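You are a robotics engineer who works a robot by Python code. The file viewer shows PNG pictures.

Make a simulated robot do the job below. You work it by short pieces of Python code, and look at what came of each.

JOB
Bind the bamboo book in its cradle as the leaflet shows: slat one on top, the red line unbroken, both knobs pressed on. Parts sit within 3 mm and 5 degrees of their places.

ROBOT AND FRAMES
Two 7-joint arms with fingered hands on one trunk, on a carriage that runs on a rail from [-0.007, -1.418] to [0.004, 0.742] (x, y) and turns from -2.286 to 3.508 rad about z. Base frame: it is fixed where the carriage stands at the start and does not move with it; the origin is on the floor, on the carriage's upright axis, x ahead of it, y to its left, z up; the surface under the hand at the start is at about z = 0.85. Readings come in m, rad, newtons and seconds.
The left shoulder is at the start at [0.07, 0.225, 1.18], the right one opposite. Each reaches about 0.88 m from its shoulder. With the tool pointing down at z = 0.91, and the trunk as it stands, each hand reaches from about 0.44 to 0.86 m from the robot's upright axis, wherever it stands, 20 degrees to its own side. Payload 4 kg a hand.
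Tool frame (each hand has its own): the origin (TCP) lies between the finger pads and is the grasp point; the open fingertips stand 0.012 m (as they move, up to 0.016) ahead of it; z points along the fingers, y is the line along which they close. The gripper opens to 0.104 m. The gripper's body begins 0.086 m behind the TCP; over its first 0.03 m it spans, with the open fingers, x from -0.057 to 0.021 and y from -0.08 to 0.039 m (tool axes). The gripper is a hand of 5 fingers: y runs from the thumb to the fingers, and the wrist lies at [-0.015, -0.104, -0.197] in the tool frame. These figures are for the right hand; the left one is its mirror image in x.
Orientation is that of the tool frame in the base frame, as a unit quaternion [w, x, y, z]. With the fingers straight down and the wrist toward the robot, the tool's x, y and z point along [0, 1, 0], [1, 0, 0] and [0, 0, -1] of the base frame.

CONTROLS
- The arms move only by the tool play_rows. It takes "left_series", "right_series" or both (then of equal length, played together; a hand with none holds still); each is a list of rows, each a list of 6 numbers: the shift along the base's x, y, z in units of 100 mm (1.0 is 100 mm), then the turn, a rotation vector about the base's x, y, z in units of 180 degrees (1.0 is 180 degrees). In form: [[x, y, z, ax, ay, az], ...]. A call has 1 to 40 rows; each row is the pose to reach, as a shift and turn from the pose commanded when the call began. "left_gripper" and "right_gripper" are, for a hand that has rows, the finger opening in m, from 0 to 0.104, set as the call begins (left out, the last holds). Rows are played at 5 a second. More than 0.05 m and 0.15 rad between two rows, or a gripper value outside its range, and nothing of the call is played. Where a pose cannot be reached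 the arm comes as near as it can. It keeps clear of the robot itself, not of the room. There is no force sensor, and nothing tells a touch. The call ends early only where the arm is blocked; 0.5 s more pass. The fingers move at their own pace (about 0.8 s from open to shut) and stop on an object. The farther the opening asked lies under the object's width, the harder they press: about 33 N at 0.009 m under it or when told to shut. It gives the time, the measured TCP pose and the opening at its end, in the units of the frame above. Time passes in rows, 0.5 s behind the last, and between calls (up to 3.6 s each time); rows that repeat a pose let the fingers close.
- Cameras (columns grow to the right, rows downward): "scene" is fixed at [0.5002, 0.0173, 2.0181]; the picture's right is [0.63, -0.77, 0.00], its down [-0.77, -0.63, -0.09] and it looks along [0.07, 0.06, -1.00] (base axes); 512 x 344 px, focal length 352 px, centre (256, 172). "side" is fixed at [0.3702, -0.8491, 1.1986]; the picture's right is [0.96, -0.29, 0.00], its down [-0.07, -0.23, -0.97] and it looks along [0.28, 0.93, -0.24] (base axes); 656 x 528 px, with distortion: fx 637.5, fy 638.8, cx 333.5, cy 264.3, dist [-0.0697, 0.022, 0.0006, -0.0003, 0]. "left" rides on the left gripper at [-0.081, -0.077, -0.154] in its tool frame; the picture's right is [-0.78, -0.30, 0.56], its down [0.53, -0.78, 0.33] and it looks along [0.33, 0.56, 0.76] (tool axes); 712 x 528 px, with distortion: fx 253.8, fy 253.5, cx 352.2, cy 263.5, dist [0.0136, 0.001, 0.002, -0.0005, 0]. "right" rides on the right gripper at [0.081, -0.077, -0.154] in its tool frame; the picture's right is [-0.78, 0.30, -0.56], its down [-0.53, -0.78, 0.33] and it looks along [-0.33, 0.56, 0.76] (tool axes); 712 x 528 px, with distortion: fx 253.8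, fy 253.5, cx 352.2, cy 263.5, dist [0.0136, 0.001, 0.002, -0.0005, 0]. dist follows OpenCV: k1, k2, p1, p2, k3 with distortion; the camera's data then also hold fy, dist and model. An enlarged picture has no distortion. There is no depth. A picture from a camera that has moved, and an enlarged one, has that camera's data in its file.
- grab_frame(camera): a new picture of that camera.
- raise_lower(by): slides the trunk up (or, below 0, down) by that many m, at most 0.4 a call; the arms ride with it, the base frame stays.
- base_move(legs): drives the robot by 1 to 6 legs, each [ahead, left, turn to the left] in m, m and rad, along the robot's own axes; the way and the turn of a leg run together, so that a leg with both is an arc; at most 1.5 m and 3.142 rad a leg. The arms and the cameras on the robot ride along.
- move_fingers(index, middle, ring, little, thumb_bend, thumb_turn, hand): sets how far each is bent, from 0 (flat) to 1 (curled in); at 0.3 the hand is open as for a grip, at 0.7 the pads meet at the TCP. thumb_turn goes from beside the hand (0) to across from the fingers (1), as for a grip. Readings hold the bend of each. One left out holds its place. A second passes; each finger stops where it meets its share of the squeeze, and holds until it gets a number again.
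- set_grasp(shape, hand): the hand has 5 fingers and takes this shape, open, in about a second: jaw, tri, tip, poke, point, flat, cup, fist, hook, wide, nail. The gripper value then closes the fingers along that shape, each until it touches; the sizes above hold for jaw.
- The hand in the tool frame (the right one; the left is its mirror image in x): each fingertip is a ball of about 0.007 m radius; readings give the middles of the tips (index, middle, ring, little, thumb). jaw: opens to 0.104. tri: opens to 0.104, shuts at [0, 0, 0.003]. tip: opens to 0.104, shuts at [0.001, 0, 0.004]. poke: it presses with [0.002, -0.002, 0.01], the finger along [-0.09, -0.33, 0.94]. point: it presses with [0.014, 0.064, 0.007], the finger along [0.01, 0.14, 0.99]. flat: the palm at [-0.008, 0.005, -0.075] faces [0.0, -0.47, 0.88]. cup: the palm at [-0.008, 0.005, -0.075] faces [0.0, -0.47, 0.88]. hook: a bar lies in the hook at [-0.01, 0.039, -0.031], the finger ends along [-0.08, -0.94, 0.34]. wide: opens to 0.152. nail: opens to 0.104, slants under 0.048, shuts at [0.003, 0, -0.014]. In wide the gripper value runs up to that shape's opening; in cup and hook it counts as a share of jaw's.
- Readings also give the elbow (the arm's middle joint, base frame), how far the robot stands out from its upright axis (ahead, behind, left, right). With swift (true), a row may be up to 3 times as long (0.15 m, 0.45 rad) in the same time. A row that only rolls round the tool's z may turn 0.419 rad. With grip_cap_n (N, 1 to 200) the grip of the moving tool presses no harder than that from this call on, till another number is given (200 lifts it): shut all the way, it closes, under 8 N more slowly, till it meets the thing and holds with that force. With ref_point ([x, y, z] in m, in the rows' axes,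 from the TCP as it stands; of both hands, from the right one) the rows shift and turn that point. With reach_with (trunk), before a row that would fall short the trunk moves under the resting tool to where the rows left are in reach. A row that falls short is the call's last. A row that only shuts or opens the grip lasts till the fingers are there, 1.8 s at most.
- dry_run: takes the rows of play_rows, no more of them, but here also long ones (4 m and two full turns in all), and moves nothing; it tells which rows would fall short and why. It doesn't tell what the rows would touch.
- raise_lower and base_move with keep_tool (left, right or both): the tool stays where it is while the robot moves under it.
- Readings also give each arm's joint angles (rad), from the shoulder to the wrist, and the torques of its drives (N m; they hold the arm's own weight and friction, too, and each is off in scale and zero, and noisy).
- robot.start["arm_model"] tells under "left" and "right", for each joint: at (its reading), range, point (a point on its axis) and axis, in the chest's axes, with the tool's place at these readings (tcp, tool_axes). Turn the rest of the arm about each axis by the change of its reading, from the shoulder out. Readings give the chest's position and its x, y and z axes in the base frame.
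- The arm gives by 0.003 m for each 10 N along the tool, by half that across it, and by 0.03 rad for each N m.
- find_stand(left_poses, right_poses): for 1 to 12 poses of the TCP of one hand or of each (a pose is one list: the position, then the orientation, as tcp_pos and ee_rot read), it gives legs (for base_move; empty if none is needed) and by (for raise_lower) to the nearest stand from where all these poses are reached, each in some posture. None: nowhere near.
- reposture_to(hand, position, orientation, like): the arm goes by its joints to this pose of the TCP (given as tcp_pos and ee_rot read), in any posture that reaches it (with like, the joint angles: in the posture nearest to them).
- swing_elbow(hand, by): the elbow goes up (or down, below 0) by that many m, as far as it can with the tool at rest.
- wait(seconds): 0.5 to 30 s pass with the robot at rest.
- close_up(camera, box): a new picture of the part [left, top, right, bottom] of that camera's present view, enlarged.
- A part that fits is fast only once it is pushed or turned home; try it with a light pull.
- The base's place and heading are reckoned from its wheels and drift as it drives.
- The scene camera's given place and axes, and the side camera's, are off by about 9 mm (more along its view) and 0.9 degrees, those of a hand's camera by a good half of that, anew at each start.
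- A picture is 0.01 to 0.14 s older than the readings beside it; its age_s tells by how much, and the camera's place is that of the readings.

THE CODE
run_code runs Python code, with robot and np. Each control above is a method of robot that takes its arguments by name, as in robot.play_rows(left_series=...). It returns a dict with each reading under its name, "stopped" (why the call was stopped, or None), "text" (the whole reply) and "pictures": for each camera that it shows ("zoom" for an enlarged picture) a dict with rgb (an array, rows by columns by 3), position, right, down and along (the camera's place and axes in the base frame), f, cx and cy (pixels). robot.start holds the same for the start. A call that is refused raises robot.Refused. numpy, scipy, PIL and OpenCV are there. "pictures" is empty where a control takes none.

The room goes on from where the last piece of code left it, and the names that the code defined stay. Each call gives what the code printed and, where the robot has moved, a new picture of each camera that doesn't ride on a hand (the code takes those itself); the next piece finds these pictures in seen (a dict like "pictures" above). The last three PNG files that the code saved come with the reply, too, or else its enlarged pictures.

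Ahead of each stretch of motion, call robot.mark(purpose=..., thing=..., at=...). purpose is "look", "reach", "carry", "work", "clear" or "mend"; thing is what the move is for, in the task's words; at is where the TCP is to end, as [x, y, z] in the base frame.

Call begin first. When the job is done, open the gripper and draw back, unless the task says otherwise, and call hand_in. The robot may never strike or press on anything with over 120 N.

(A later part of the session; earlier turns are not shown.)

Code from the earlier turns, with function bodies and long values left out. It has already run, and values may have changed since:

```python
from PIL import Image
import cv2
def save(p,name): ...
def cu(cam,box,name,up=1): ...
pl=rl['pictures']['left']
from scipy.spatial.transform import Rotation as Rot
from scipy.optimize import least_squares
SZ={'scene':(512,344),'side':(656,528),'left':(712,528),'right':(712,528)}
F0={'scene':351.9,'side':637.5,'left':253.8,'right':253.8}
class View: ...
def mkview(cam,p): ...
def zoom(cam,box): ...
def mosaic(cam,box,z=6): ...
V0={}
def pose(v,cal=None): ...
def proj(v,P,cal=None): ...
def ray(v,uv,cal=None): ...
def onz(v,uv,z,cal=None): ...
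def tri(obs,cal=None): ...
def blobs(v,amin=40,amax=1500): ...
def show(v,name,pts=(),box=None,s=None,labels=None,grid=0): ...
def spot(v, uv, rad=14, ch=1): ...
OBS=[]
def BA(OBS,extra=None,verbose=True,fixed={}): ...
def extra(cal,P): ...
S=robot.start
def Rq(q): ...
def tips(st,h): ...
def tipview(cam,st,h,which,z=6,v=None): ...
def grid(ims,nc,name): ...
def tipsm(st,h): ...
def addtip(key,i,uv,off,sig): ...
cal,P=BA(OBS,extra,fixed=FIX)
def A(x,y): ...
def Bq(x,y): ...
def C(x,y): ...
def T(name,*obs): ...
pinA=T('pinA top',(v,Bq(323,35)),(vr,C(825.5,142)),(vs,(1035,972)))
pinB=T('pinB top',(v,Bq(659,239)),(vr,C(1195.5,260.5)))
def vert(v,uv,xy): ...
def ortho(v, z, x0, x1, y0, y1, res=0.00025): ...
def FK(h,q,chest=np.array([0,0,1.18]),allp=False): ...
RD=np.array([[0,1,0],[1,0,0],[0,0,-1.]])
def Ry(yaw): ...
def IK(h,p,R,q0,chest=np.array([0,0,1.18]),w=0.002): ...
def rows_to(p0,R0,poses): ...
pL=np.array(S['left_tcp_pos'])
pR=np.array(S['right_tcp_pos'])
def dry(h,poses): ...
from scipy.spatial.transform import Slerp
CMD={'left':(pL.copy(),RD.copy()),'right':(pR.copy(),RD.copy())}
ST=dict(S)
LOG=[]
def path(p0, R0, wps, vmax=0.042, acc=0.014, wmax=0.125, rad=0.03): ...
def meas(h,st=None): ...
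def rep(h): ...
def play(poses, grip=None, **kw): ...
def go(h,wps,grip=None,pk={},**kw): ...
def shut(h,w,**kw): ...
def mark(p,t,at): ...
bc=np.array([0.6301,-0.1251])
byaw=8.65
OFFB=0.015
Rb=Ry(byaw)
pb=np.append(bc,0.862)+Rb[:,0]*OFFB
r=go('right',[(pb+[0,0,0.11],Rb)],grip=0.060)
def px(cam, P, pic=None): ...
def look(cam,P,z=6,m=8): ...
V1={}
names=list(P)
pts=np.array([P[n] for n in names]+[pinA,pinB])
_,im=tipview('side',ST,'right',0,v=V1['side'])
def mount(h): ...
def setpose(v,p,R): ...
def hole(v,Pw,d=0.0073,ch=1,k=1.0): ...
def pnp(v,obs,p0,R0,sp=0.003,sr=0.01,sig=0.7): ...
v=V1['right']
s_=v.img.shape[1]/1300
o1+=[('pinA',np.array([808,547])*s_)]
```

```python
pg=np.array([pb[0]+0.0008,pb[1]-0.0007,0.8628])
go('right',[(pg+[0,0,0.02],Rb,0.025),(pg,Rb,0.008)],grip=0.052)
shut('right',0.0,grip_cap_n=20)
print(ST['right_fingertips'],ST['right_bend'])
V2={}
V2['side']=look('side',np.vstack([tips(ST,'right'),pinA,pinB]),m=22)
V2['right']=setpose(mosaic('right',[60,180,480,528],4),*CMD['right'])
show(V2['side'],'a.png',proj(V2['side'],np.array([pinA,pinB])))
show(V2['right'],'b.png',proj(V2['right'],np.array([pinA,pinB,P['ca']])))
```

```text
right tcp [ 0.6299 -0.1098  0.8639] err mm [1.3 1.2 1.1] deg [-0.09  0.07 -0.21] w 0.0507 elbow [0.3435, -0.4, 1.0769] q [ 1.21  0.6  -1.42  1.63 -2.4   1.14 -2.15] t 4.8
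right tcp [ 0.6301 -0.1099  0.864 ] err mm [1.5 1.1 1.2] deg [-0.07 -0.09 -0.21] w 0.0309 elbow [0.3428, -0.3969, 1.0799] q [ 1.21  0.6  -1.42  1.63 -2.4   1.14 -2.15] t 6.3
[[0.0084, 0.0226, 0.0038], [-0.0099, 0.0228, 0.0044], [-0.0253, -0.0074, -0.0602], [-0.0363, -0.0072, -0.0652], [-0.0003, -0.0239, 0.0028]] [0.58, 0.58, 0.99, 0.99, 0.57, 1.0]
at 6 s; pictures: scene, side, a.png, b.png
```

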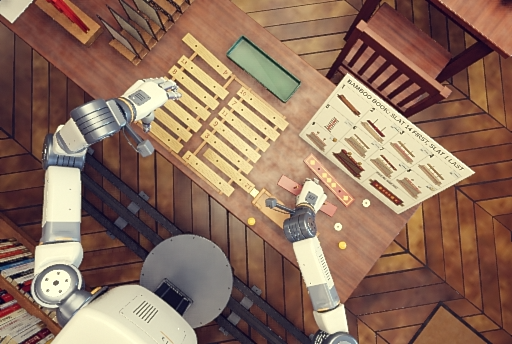

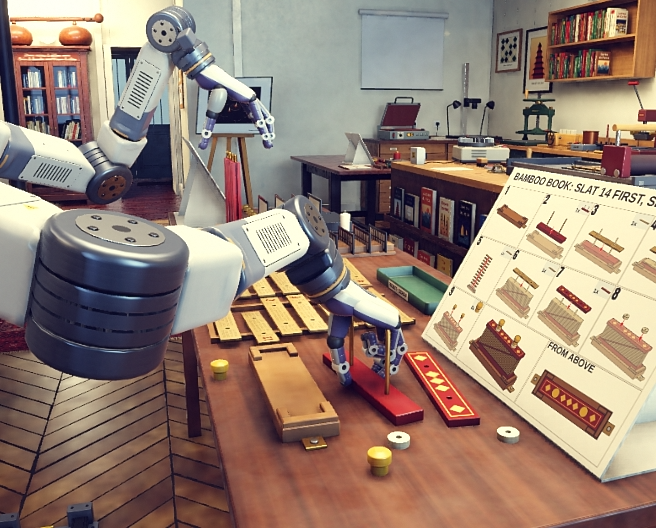

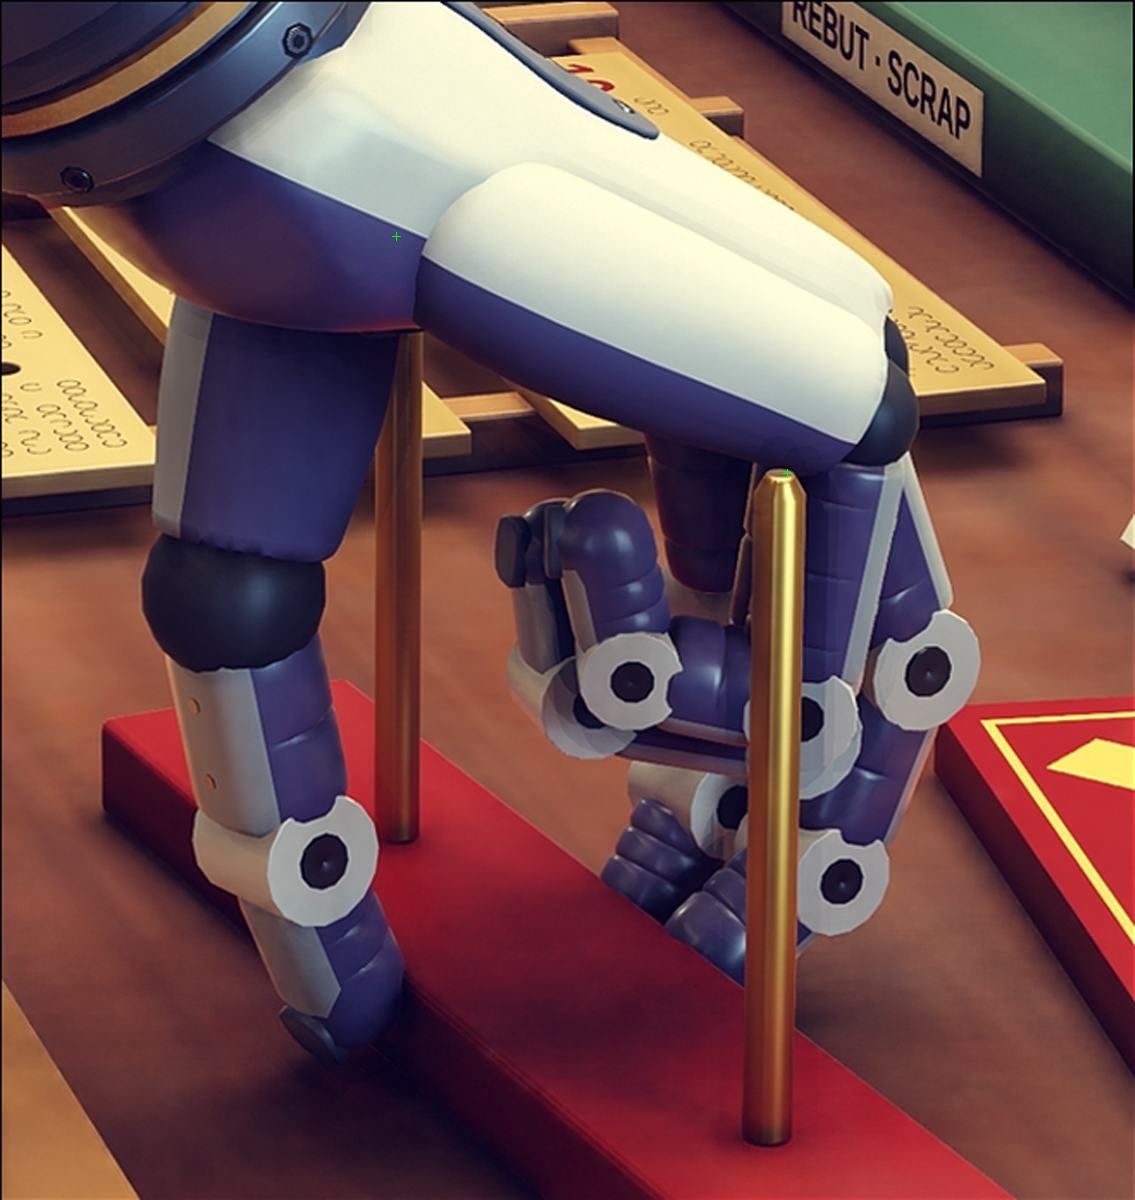

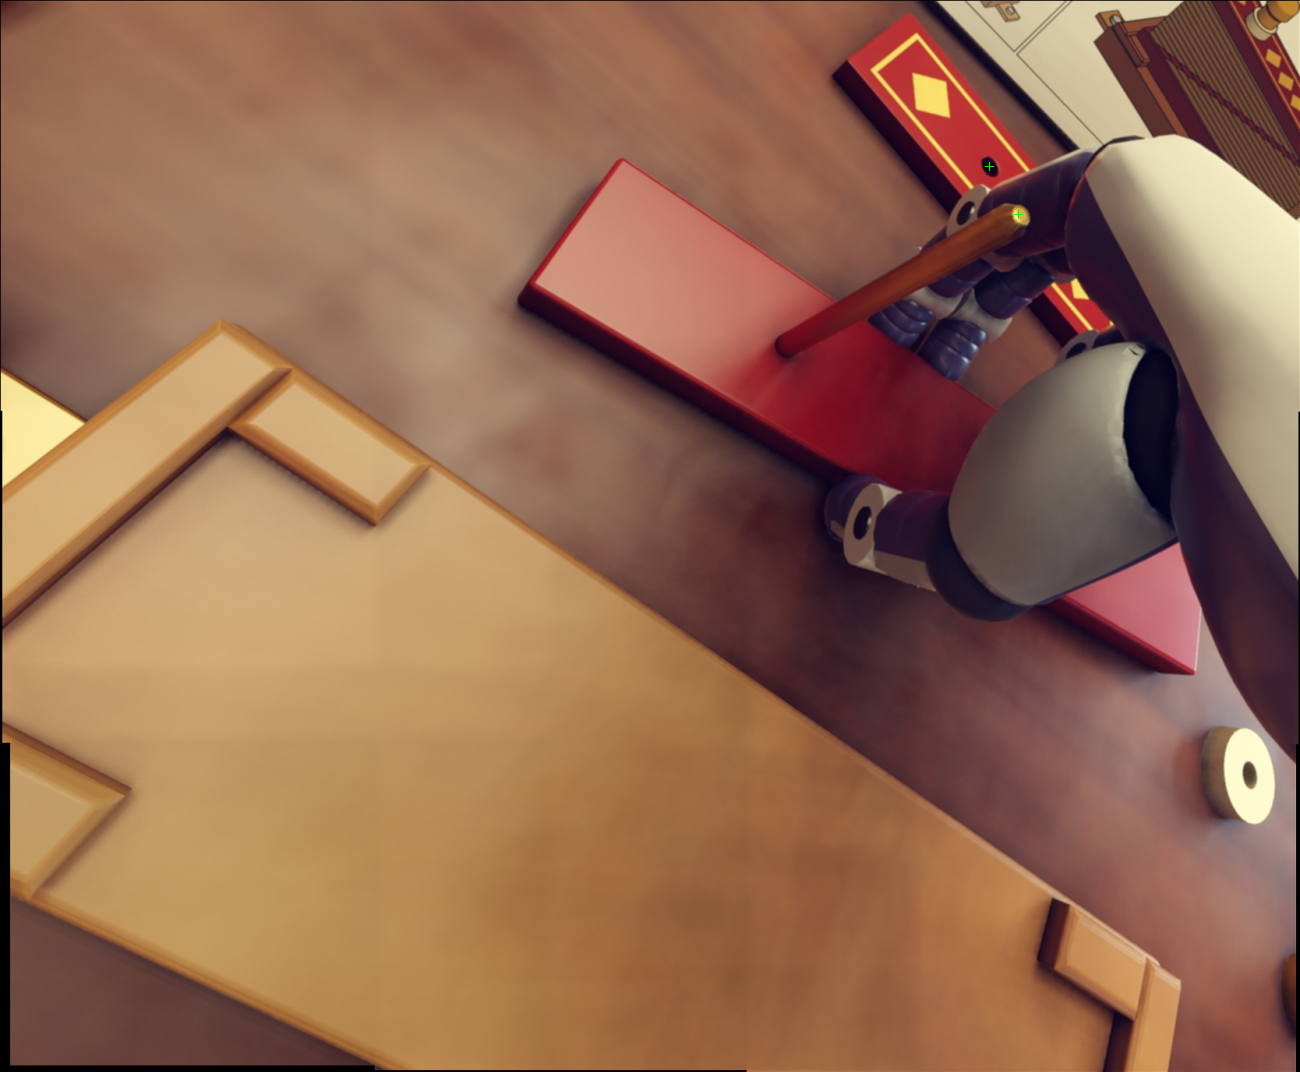

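```python
cc=np.array([0.5280,-0.1140]); cyaw=-0.47
Rc=Ry(cyaw); D=Rc@Rb.T
pc=np.append(cc,0)+D@(pg-np.append(bc,0))+[0.0005,0,0.018]
mark('carry','the base board into the cradle',pc)
go('right',[(pg+[0,0,0.05],Rb,0.02),(pc+[0,0,0.035],Rc,0.03),(pc+[0,0,0.014],Rc,0.012)])
print(ST['right_fingertips'])
cor=np.array([[cc[0]+a,cc[1]+b,z] for a in(-0.035,0.035) for b in(-0.12,0.12) for z in(0.86,0.9)])
V3={}
V3['side']=look('side',np.vstack([cor,[cc[0],cc[1],0.99]]))
V3['right']=setpose(mosaic('right',[150,130,520,440],5),*CMD['right'])
V3['scene']=look('scene',cor)
show(V3['side'],'a.png',grid=50);show(V3['right'],'b.png',grid=100);show(V3['scene'],'c.png',grid=50)
```

```text
right tcp [ 0.5313 -0.1005  0.8971] err mm [ 2.  -0.7  2.3] deg [0.08 0.24 0.15] w 0.0302 elbow [0.332, -0.4172, 1.0823] q [ 1.2   0.67 -1.41  2.02 -2.49  1.47 -1.8 ] t 8.7
[[0.0084, 0.0226, 0.0038], [-0.0099, 0.0228, 0.0044], [-0.0246, -0.0045, -0.0653], [-0.0365, -0.0056, -0.0705], [-0.0003, -0.0239, 0.0028]]
at 9 s; pictures: scene, side, a.png, b.png, c.png
```

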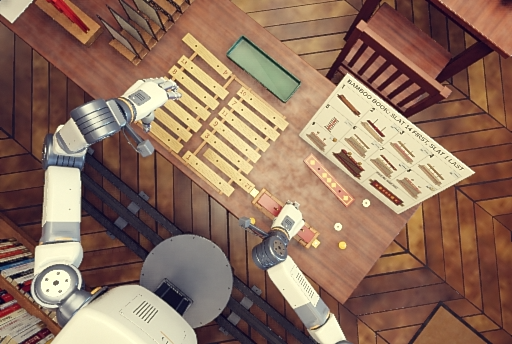

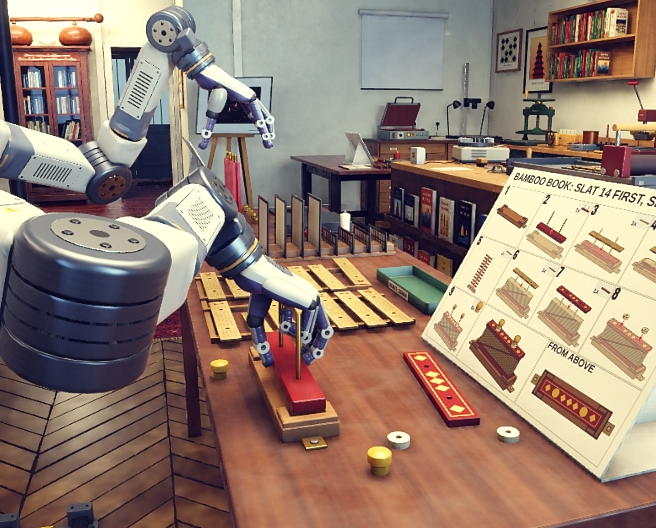

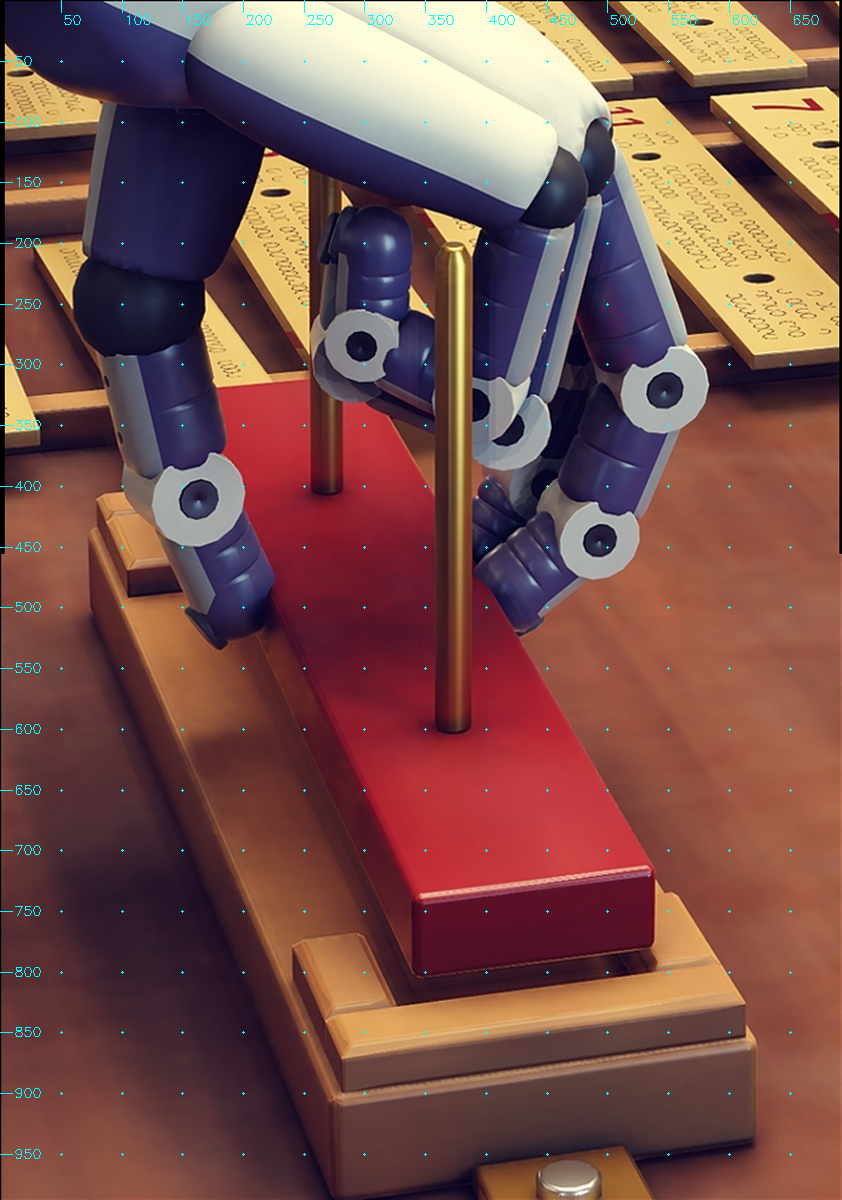

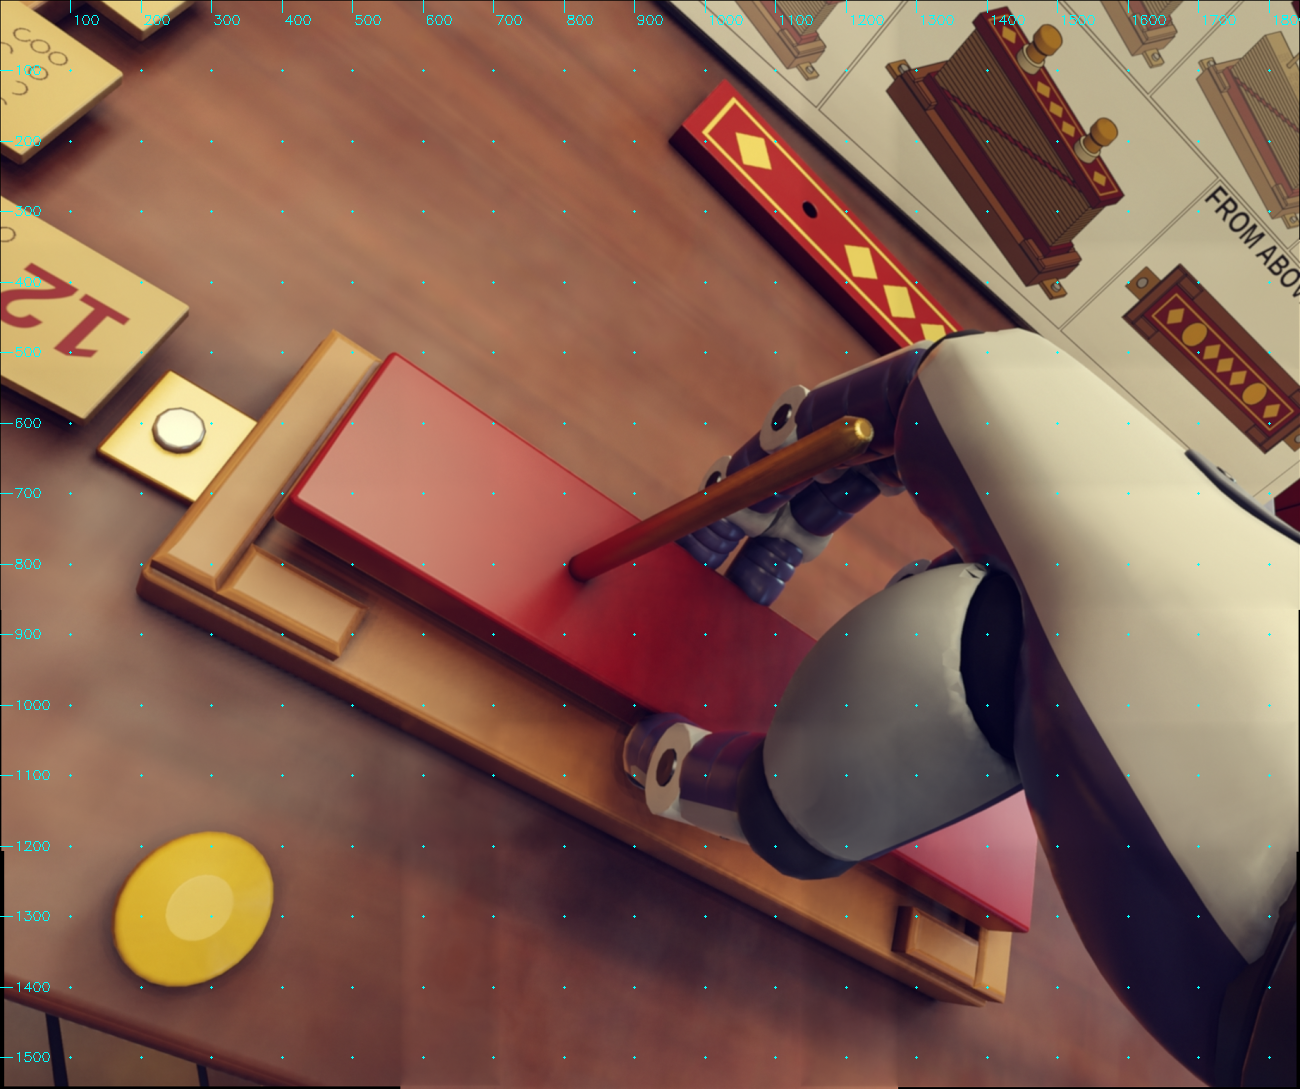

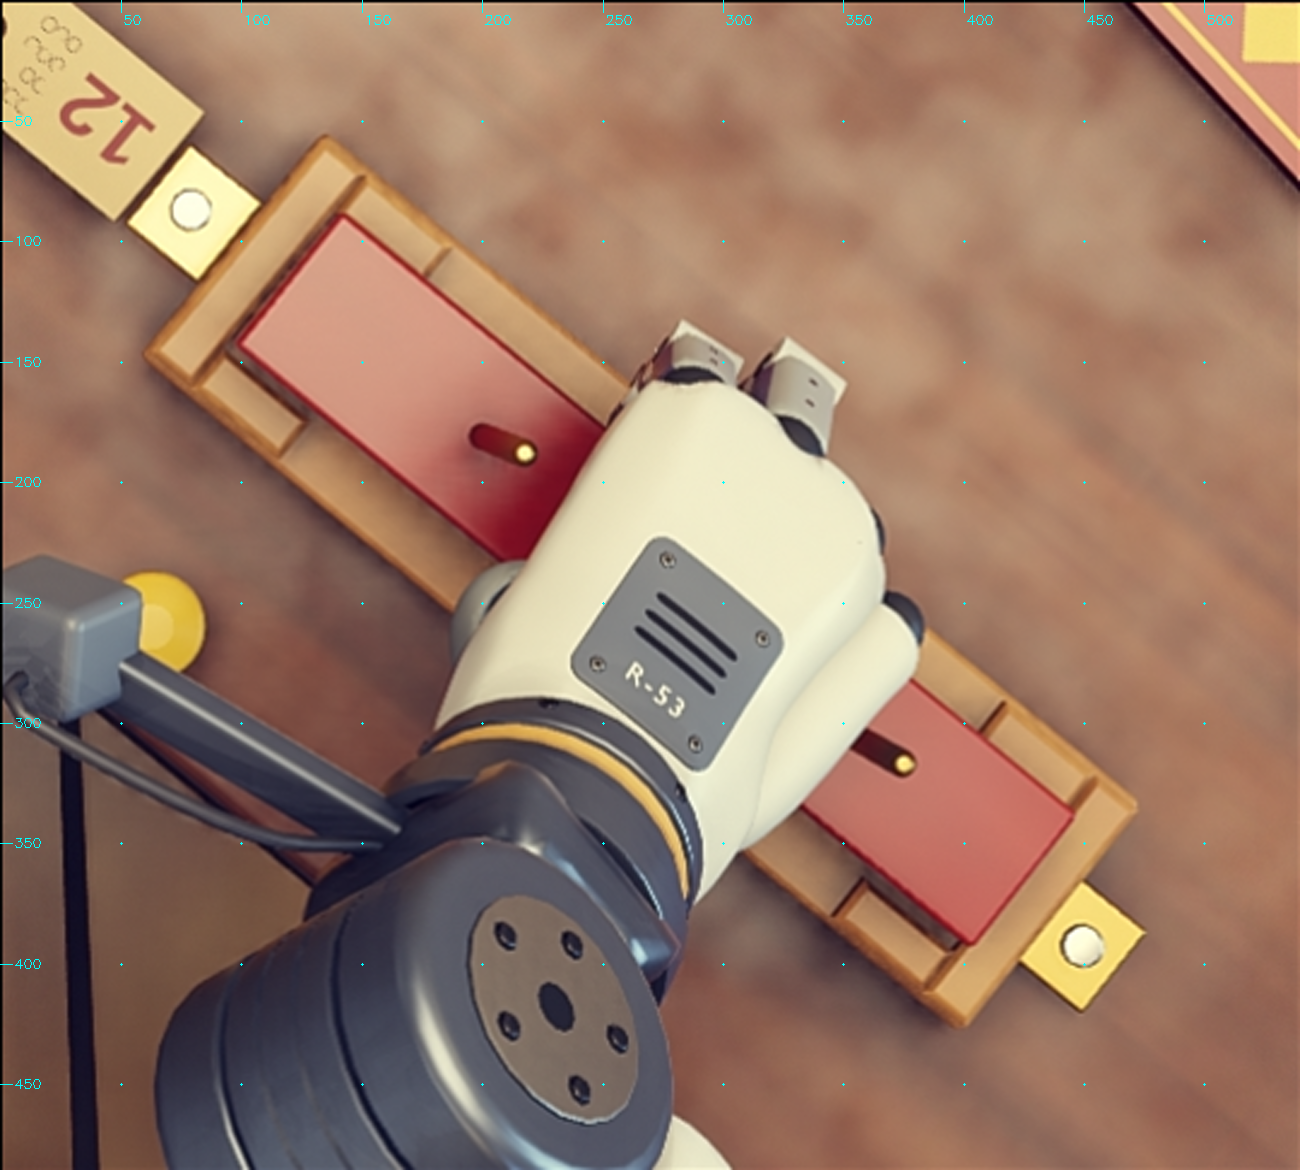

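```python
def un(v,x,y):
    s=min(1300/v.img.shape[1],1200/v.img.shape[0]); return np.array([(x+.5)/s-.5,(y+.5)/s-.5])
a,c=V3['side'],V3['scene']
tB=T('pinB top',(a,un(a,453.5,244)),(c,un(c,904,763)))
bA=T('pinA bot',(a,un(a,326.5,490)),(c,un(c,481,435.5)))
o,d=ray(a,un(a,453.5,727)); print('pinB bot',onz(a,un(a,453.5,727),tB[2]-0.0822))
print('pinA top',onz(c,un(c,525,453),bA[2]+0.0822))
k4=T('c4',(a,un(a,414,897)),(c,un(c,971,945)))
k3=T('c3',(a,un(a,655,869)),(c,un(c,1075,817)))
print('c1',onz(c,un(c,236,345),bA[2]-0.0005),'c2',onz(c,un(c,343,212),bA[2]-0.0005))
print('screws',onz(c,un(c,191,208.5),0.8561),onz(c,un(c,1082,946),0.8561))
for q in ((305,423),(862,880),(145,354),(325,134),(1138,805),(962,1027)): print(onz(c,un(c,*q),0.8726 if q[0] in(305,862) else 0.869))
```

```text
pinB top [ 0.5298 -0.1667  0.9745] [array([ 1. , -0.1]), array([-0.3,  0.3])]
pinA bot [ 0.5296 -0.0638  0.896 ] [array([ 0.3, -0. ]), array([-0.1,  0.1])]
pinB bot [ 0.529  -0.1641  0.8923]
pinA top [ 0.5304 -0.0674  0.9782]
c4 [ 0.5104 -0.2172  0.8898] [array([ 1.4, -0.1]), array([-0.4,  0.3])]
c3 [ 0.5471 -0.2181  0.8897] [array([-1.4,  0.1]), array([ 0.4, -0.3])]
c1 [ 0.5114 -0.0096  0.8955] c2 [ 0.5488 -0.0096  0.8955]
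screws [0.5294 0.017  0.8561] [ 0.5266 -0.2439  0.8561]
[ 0.5077 -0.033   0.8726]
[ 0.5068 -0.193   0.8726]
[0.4972 0.0045 0.869 ]
[0.5611 0.004  0.869 ]
[ 0.5586 -0.2316  0.869 ]
[ 0.4954 -0.2312  0.869 ]
at 9 s; pictures: none, as the robot has not moved
```

```python
p0,R0=CMD['right']; ctr=np.array([0.5294,-0.1137,0.8932])
D=Rot.from_euler('x',-1.55,degrees=True).as_matrix()
p1=ctr+D@(p0-ctr)+[-0.0014,0.0,0]; R1=D@R0
go('right',[(p1+[0,0,-0.002],R1,0.004,0.001),(p1+[0,0,-0.0122],R1,0.004)])
V3['side']=look('side',np.vstack([cor,[cc[0],cc[1],0.99]])); V3['scene']=look('scene',cor)
show(V3['side'],'a.png');show(V3['scene'],'c.png')
```

```text
right tcp [ 0.5301 -0.1008  0.883 ] err mm [ 2.2 -1.   0.8] deg [0.09 0.01 0.15] w 0.0302 elbow [0.3317, -0.4135, 1.0736] q [ 1.18  0.65 -1.44  2.02 -2.53  1.48 -1.79] t 9.9
at 10 s; pictures: scene, side, a.png, c.png
```

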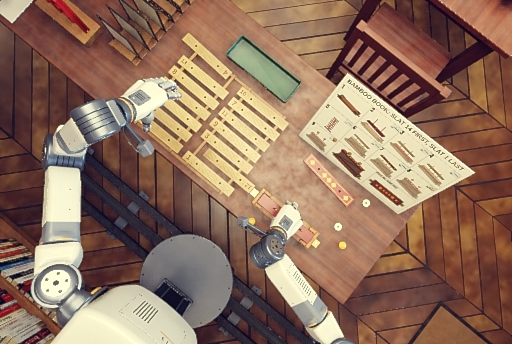

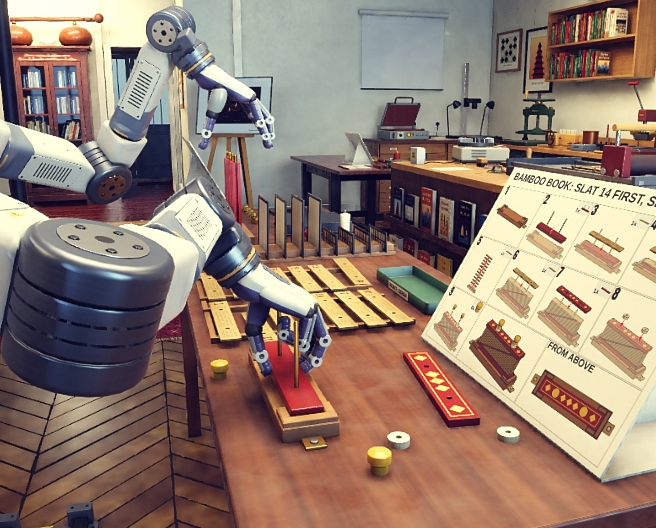

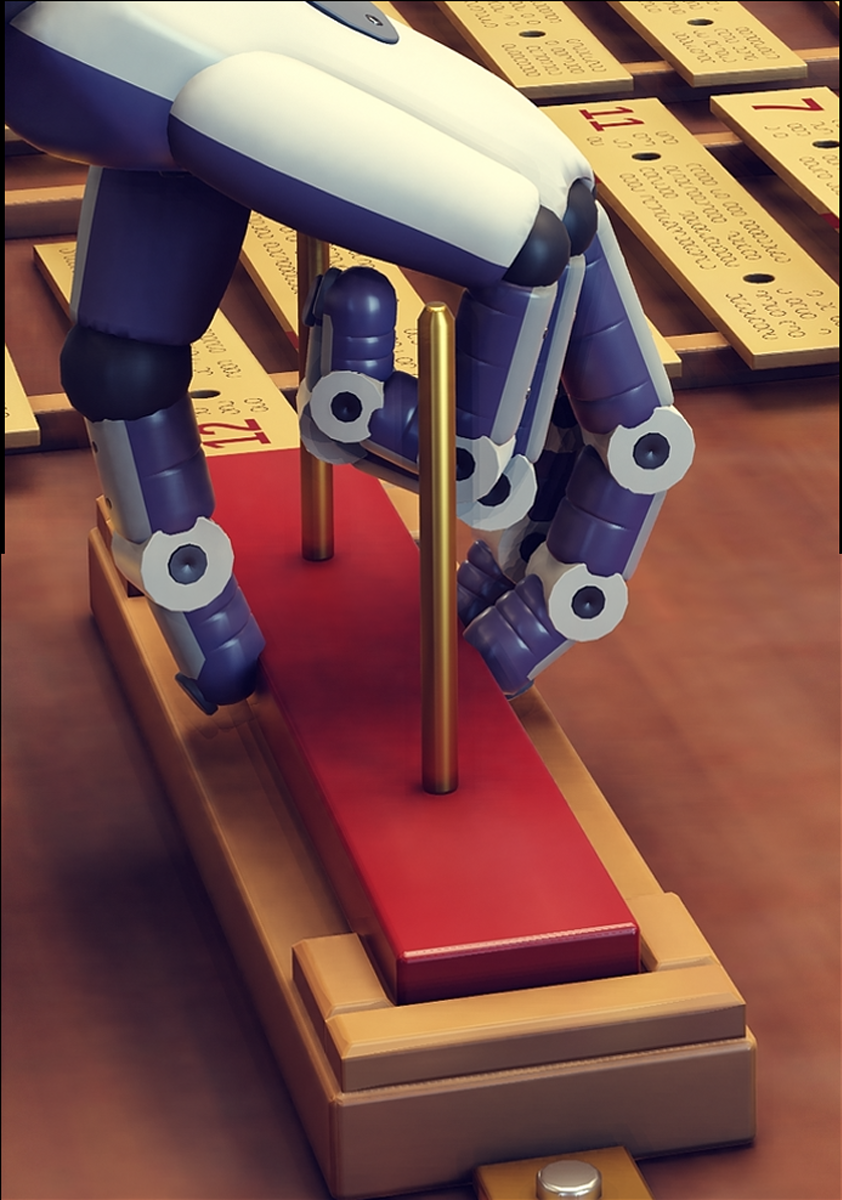

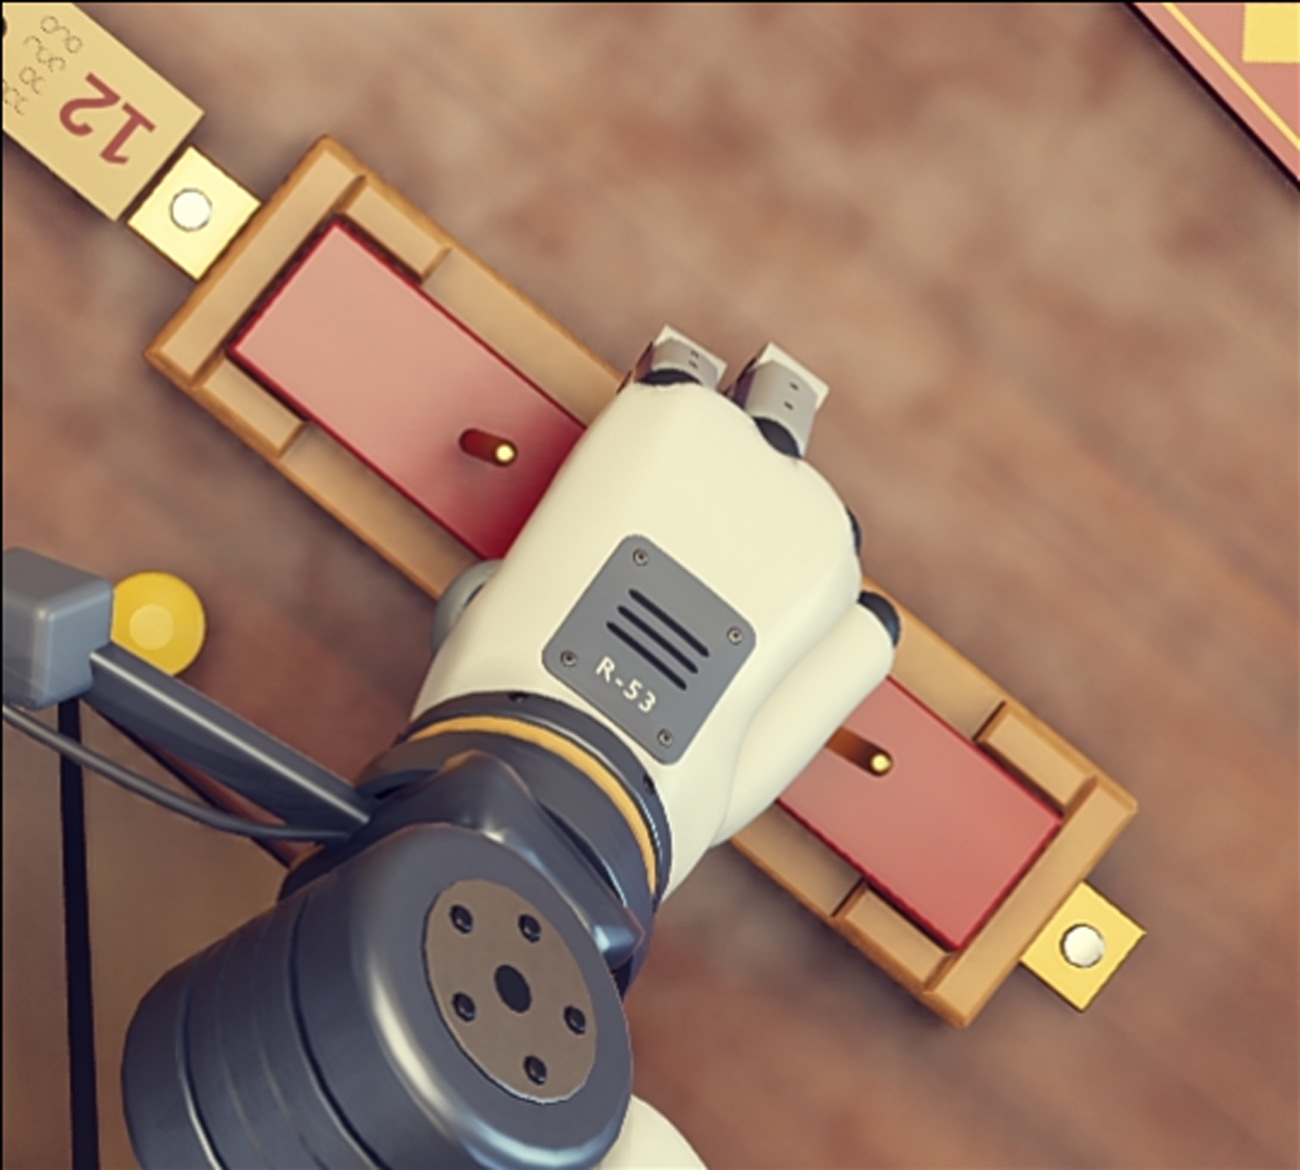

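```python
park=np.array([0.60,-0.37,1.16])
mark('clear','the base board, now in the cradle',park)
shut('right',0.052)
p0,R0=CMD['right']
go('right',[(p0+[0,0,0.17],R0,0.035,0.06),(park,Ry(0))])
V4={}
pp=np.array([[0.528,y,z] for y in(-0.064,-0.164) for z in (0.88,0.965)])
V4['side']=look('side',np.vstack([cor,pp])); V4['scene']=look('scene',cor)
show(V4['side'],'a.png');show(V4['scene'],'c.png')
```

```text
right tcp [ 0.5286 -0.1005  0.884 ] err mm [ 0.7 -0.7  1.8] deg [0.09 0.01 0.31] w 0.0523 elbow [0.3343, -0.4134, 1.077] q [ 1.18  0.65 -1.44  2.02 -2.53  1.48 -1.79] t 11.4
right tcp [ 0.6023 -0.3708  1.1604] err mm [ 2.3 -0.8  0.4] deg [ 0.  0. -0.] w 0.0523 elbow [0.2544, -0.5099, 1.1912] q [ 1.56  1.05 -1.02  1.6  -1.88  1.55 -2.68] t 14.8
at 15 s; pictures: scene, side, a.png, c.png
```

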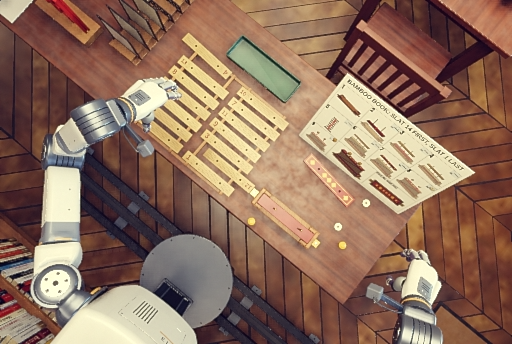

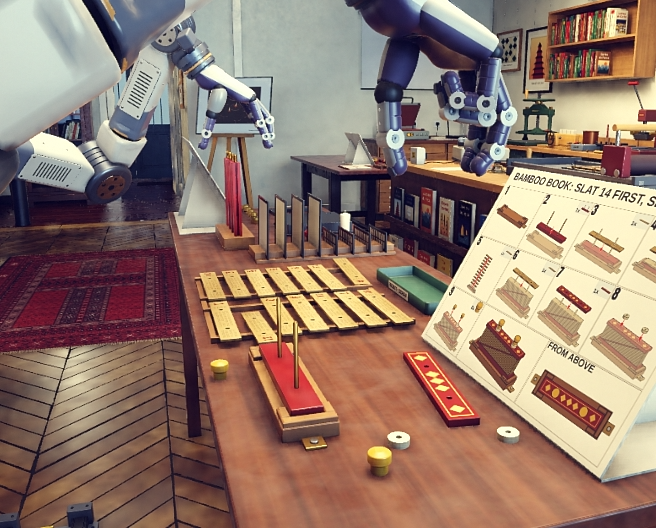

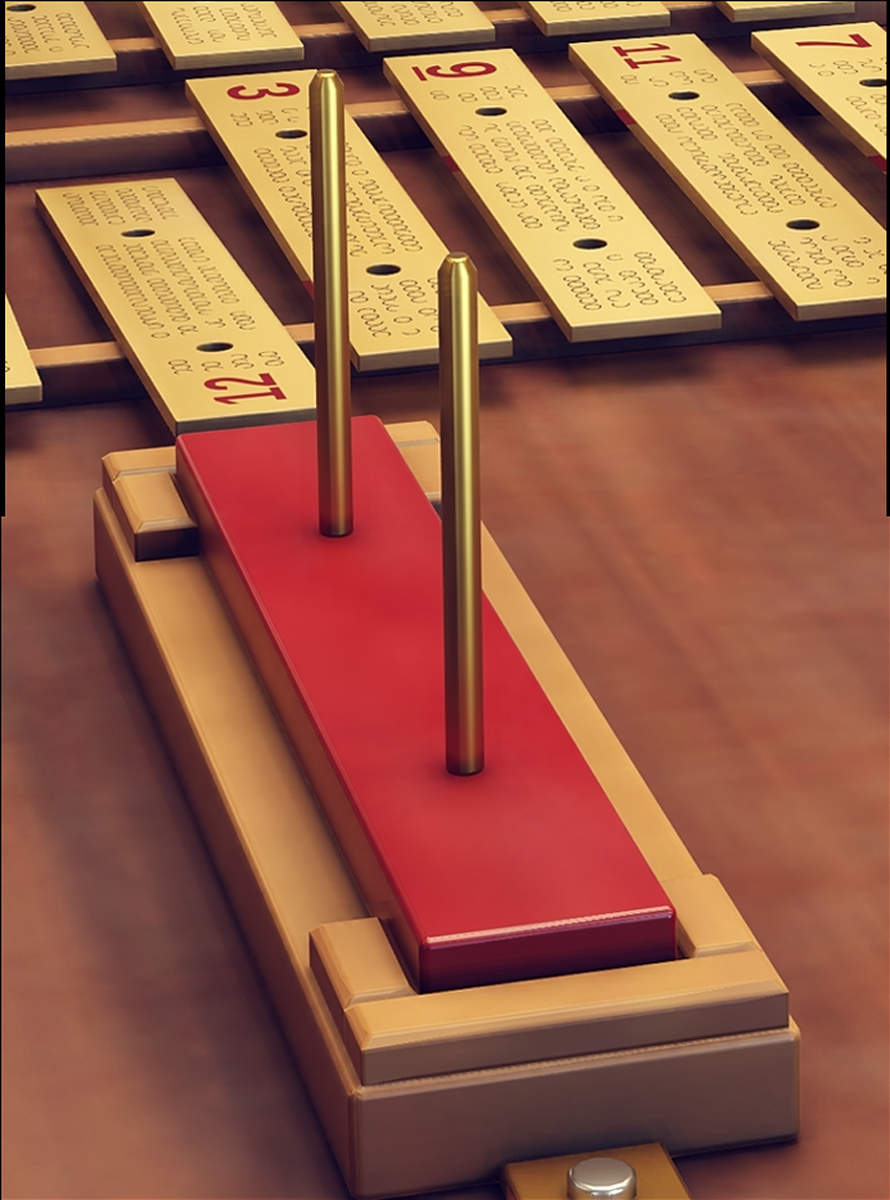

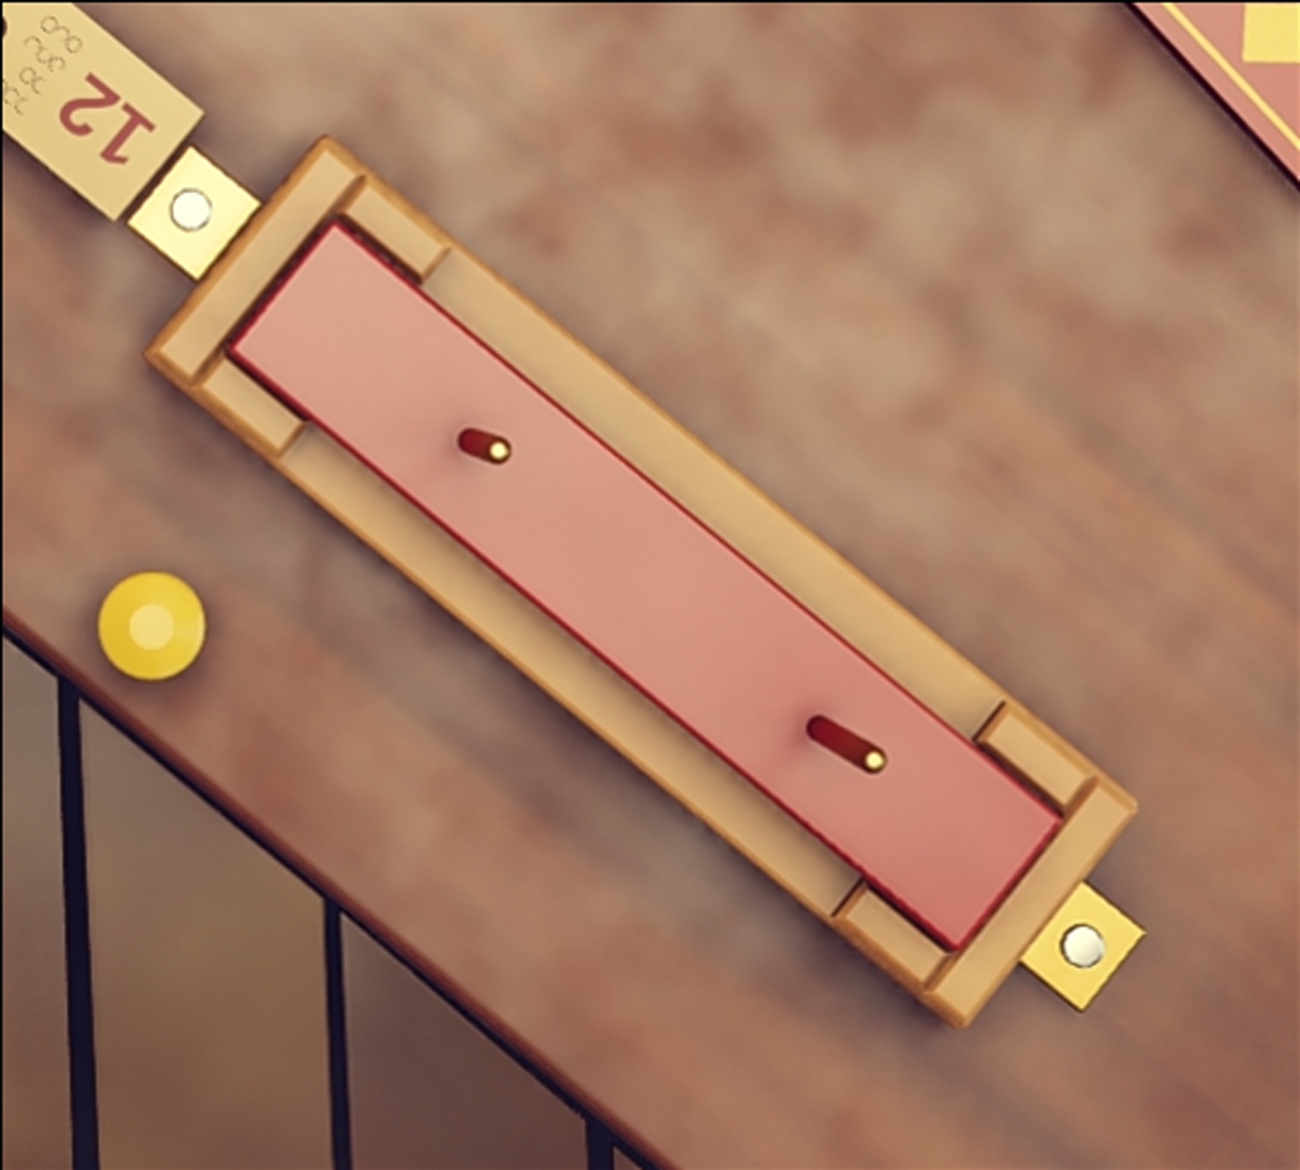

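```python
a,c=V4['side'],V4['scene']
PA=T('pinA top',(a,un(a,326,72.5)),(c,un(c,498.5,450.5)))
PB=T('pinB top',(a,un(a,456.5,256.5)),(c,un(c,874.5,760.5)))
T('pinA bot',(a,un(a,336,531)),(c,un(c,470,440.5))); T('pinB bot',(a,un(a,465,768)),(c,un(c,819,727.5)))
P['14a']=onz(V0['side'],[o[2] for o in OBS if o[0]=='14a'][0],0.8633); print(P['14a'],P['14b'])
x14=(P['14a'][0]+P['14b'][0])/2
ph=np.array([x14-0.001,0.3938-0.015,0.905])
mark('reach','slat 14',[x14-0.006,0.379,0.865])
r=robot.set_grasp(shape='tri',hand='left'); ST.update(r)
go('left',[(ph+[0,0,0.06],Ry(0),None,0.05),(ph,Ry(0),0.02)],grip=0.036)
print(ST['left_fingertips'],ST['left_bend'])
V5={}
V5['left']=setpose(mosaic('left',[300,60,712,480],4),*CMD['left'])
V5['side']=look('side',tips(ST,'left'),m=12)
names=[n for n in P if n[0].isdigit()]
show(V5['left'],'a.png',proj(V5['left'],np.array([P[n] for n in names])),labels=names)
st=dict(ST); st['left_tcp_pos']=CMD['left'][0]
_,im=tipview('side',st,'left',0,v=V5['side']); Image.fromarray(cv2.resize(im,None,fx=2,fy=2,interpolation=cv2.INTER_CUBIC)).save('b.png')
```

```text
pinA top [ 0.5277 -0.0639  0.9632] [array([ 0.4, -0. ]), array([-0.1,  0.1])]
pinB top [ 0.5268 -0.1636  0.9632] [array([ 0.8, -0.1]), array([-0.2,  0.2])]
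pinA bot [ 0.5277 -0.0636  0.8812] [array([ 0.1, -0. ]), array([-0.,  0.])]
pinB bot [ 0.5268 -0.1633  0.881 ] [array([ 0.6, -0.1]), array([-0.2,  0.1])]
[0.4867 0.4437 0.8633] [0.486  0.3438 0.8633]
left tcp [0.4841 0.3798 0.9044] err mm [-1.2  1.  -0.6] deg [-0.08 -0.08  0.  ] w 0.0349 elbow [0.0992, 0.5369, 1.0462] q [ 0.06  1.17 -0.08  2.11  0.89 -1.21  0.56] t 18.2
[[-0.0096, 0.0243, 0.0048], [0.009, 0.0245, 0.0037], [0.0255, -0.0075, -0.0549], [0.0362, -0.0076, -0.062], [-0.0003, -0.0265, 0.0026]] [0.56, 0.57, 0.95, 0.96, 0.57, 1.0]
at 18 s; pictures: scene, side, a.png, b.png
```

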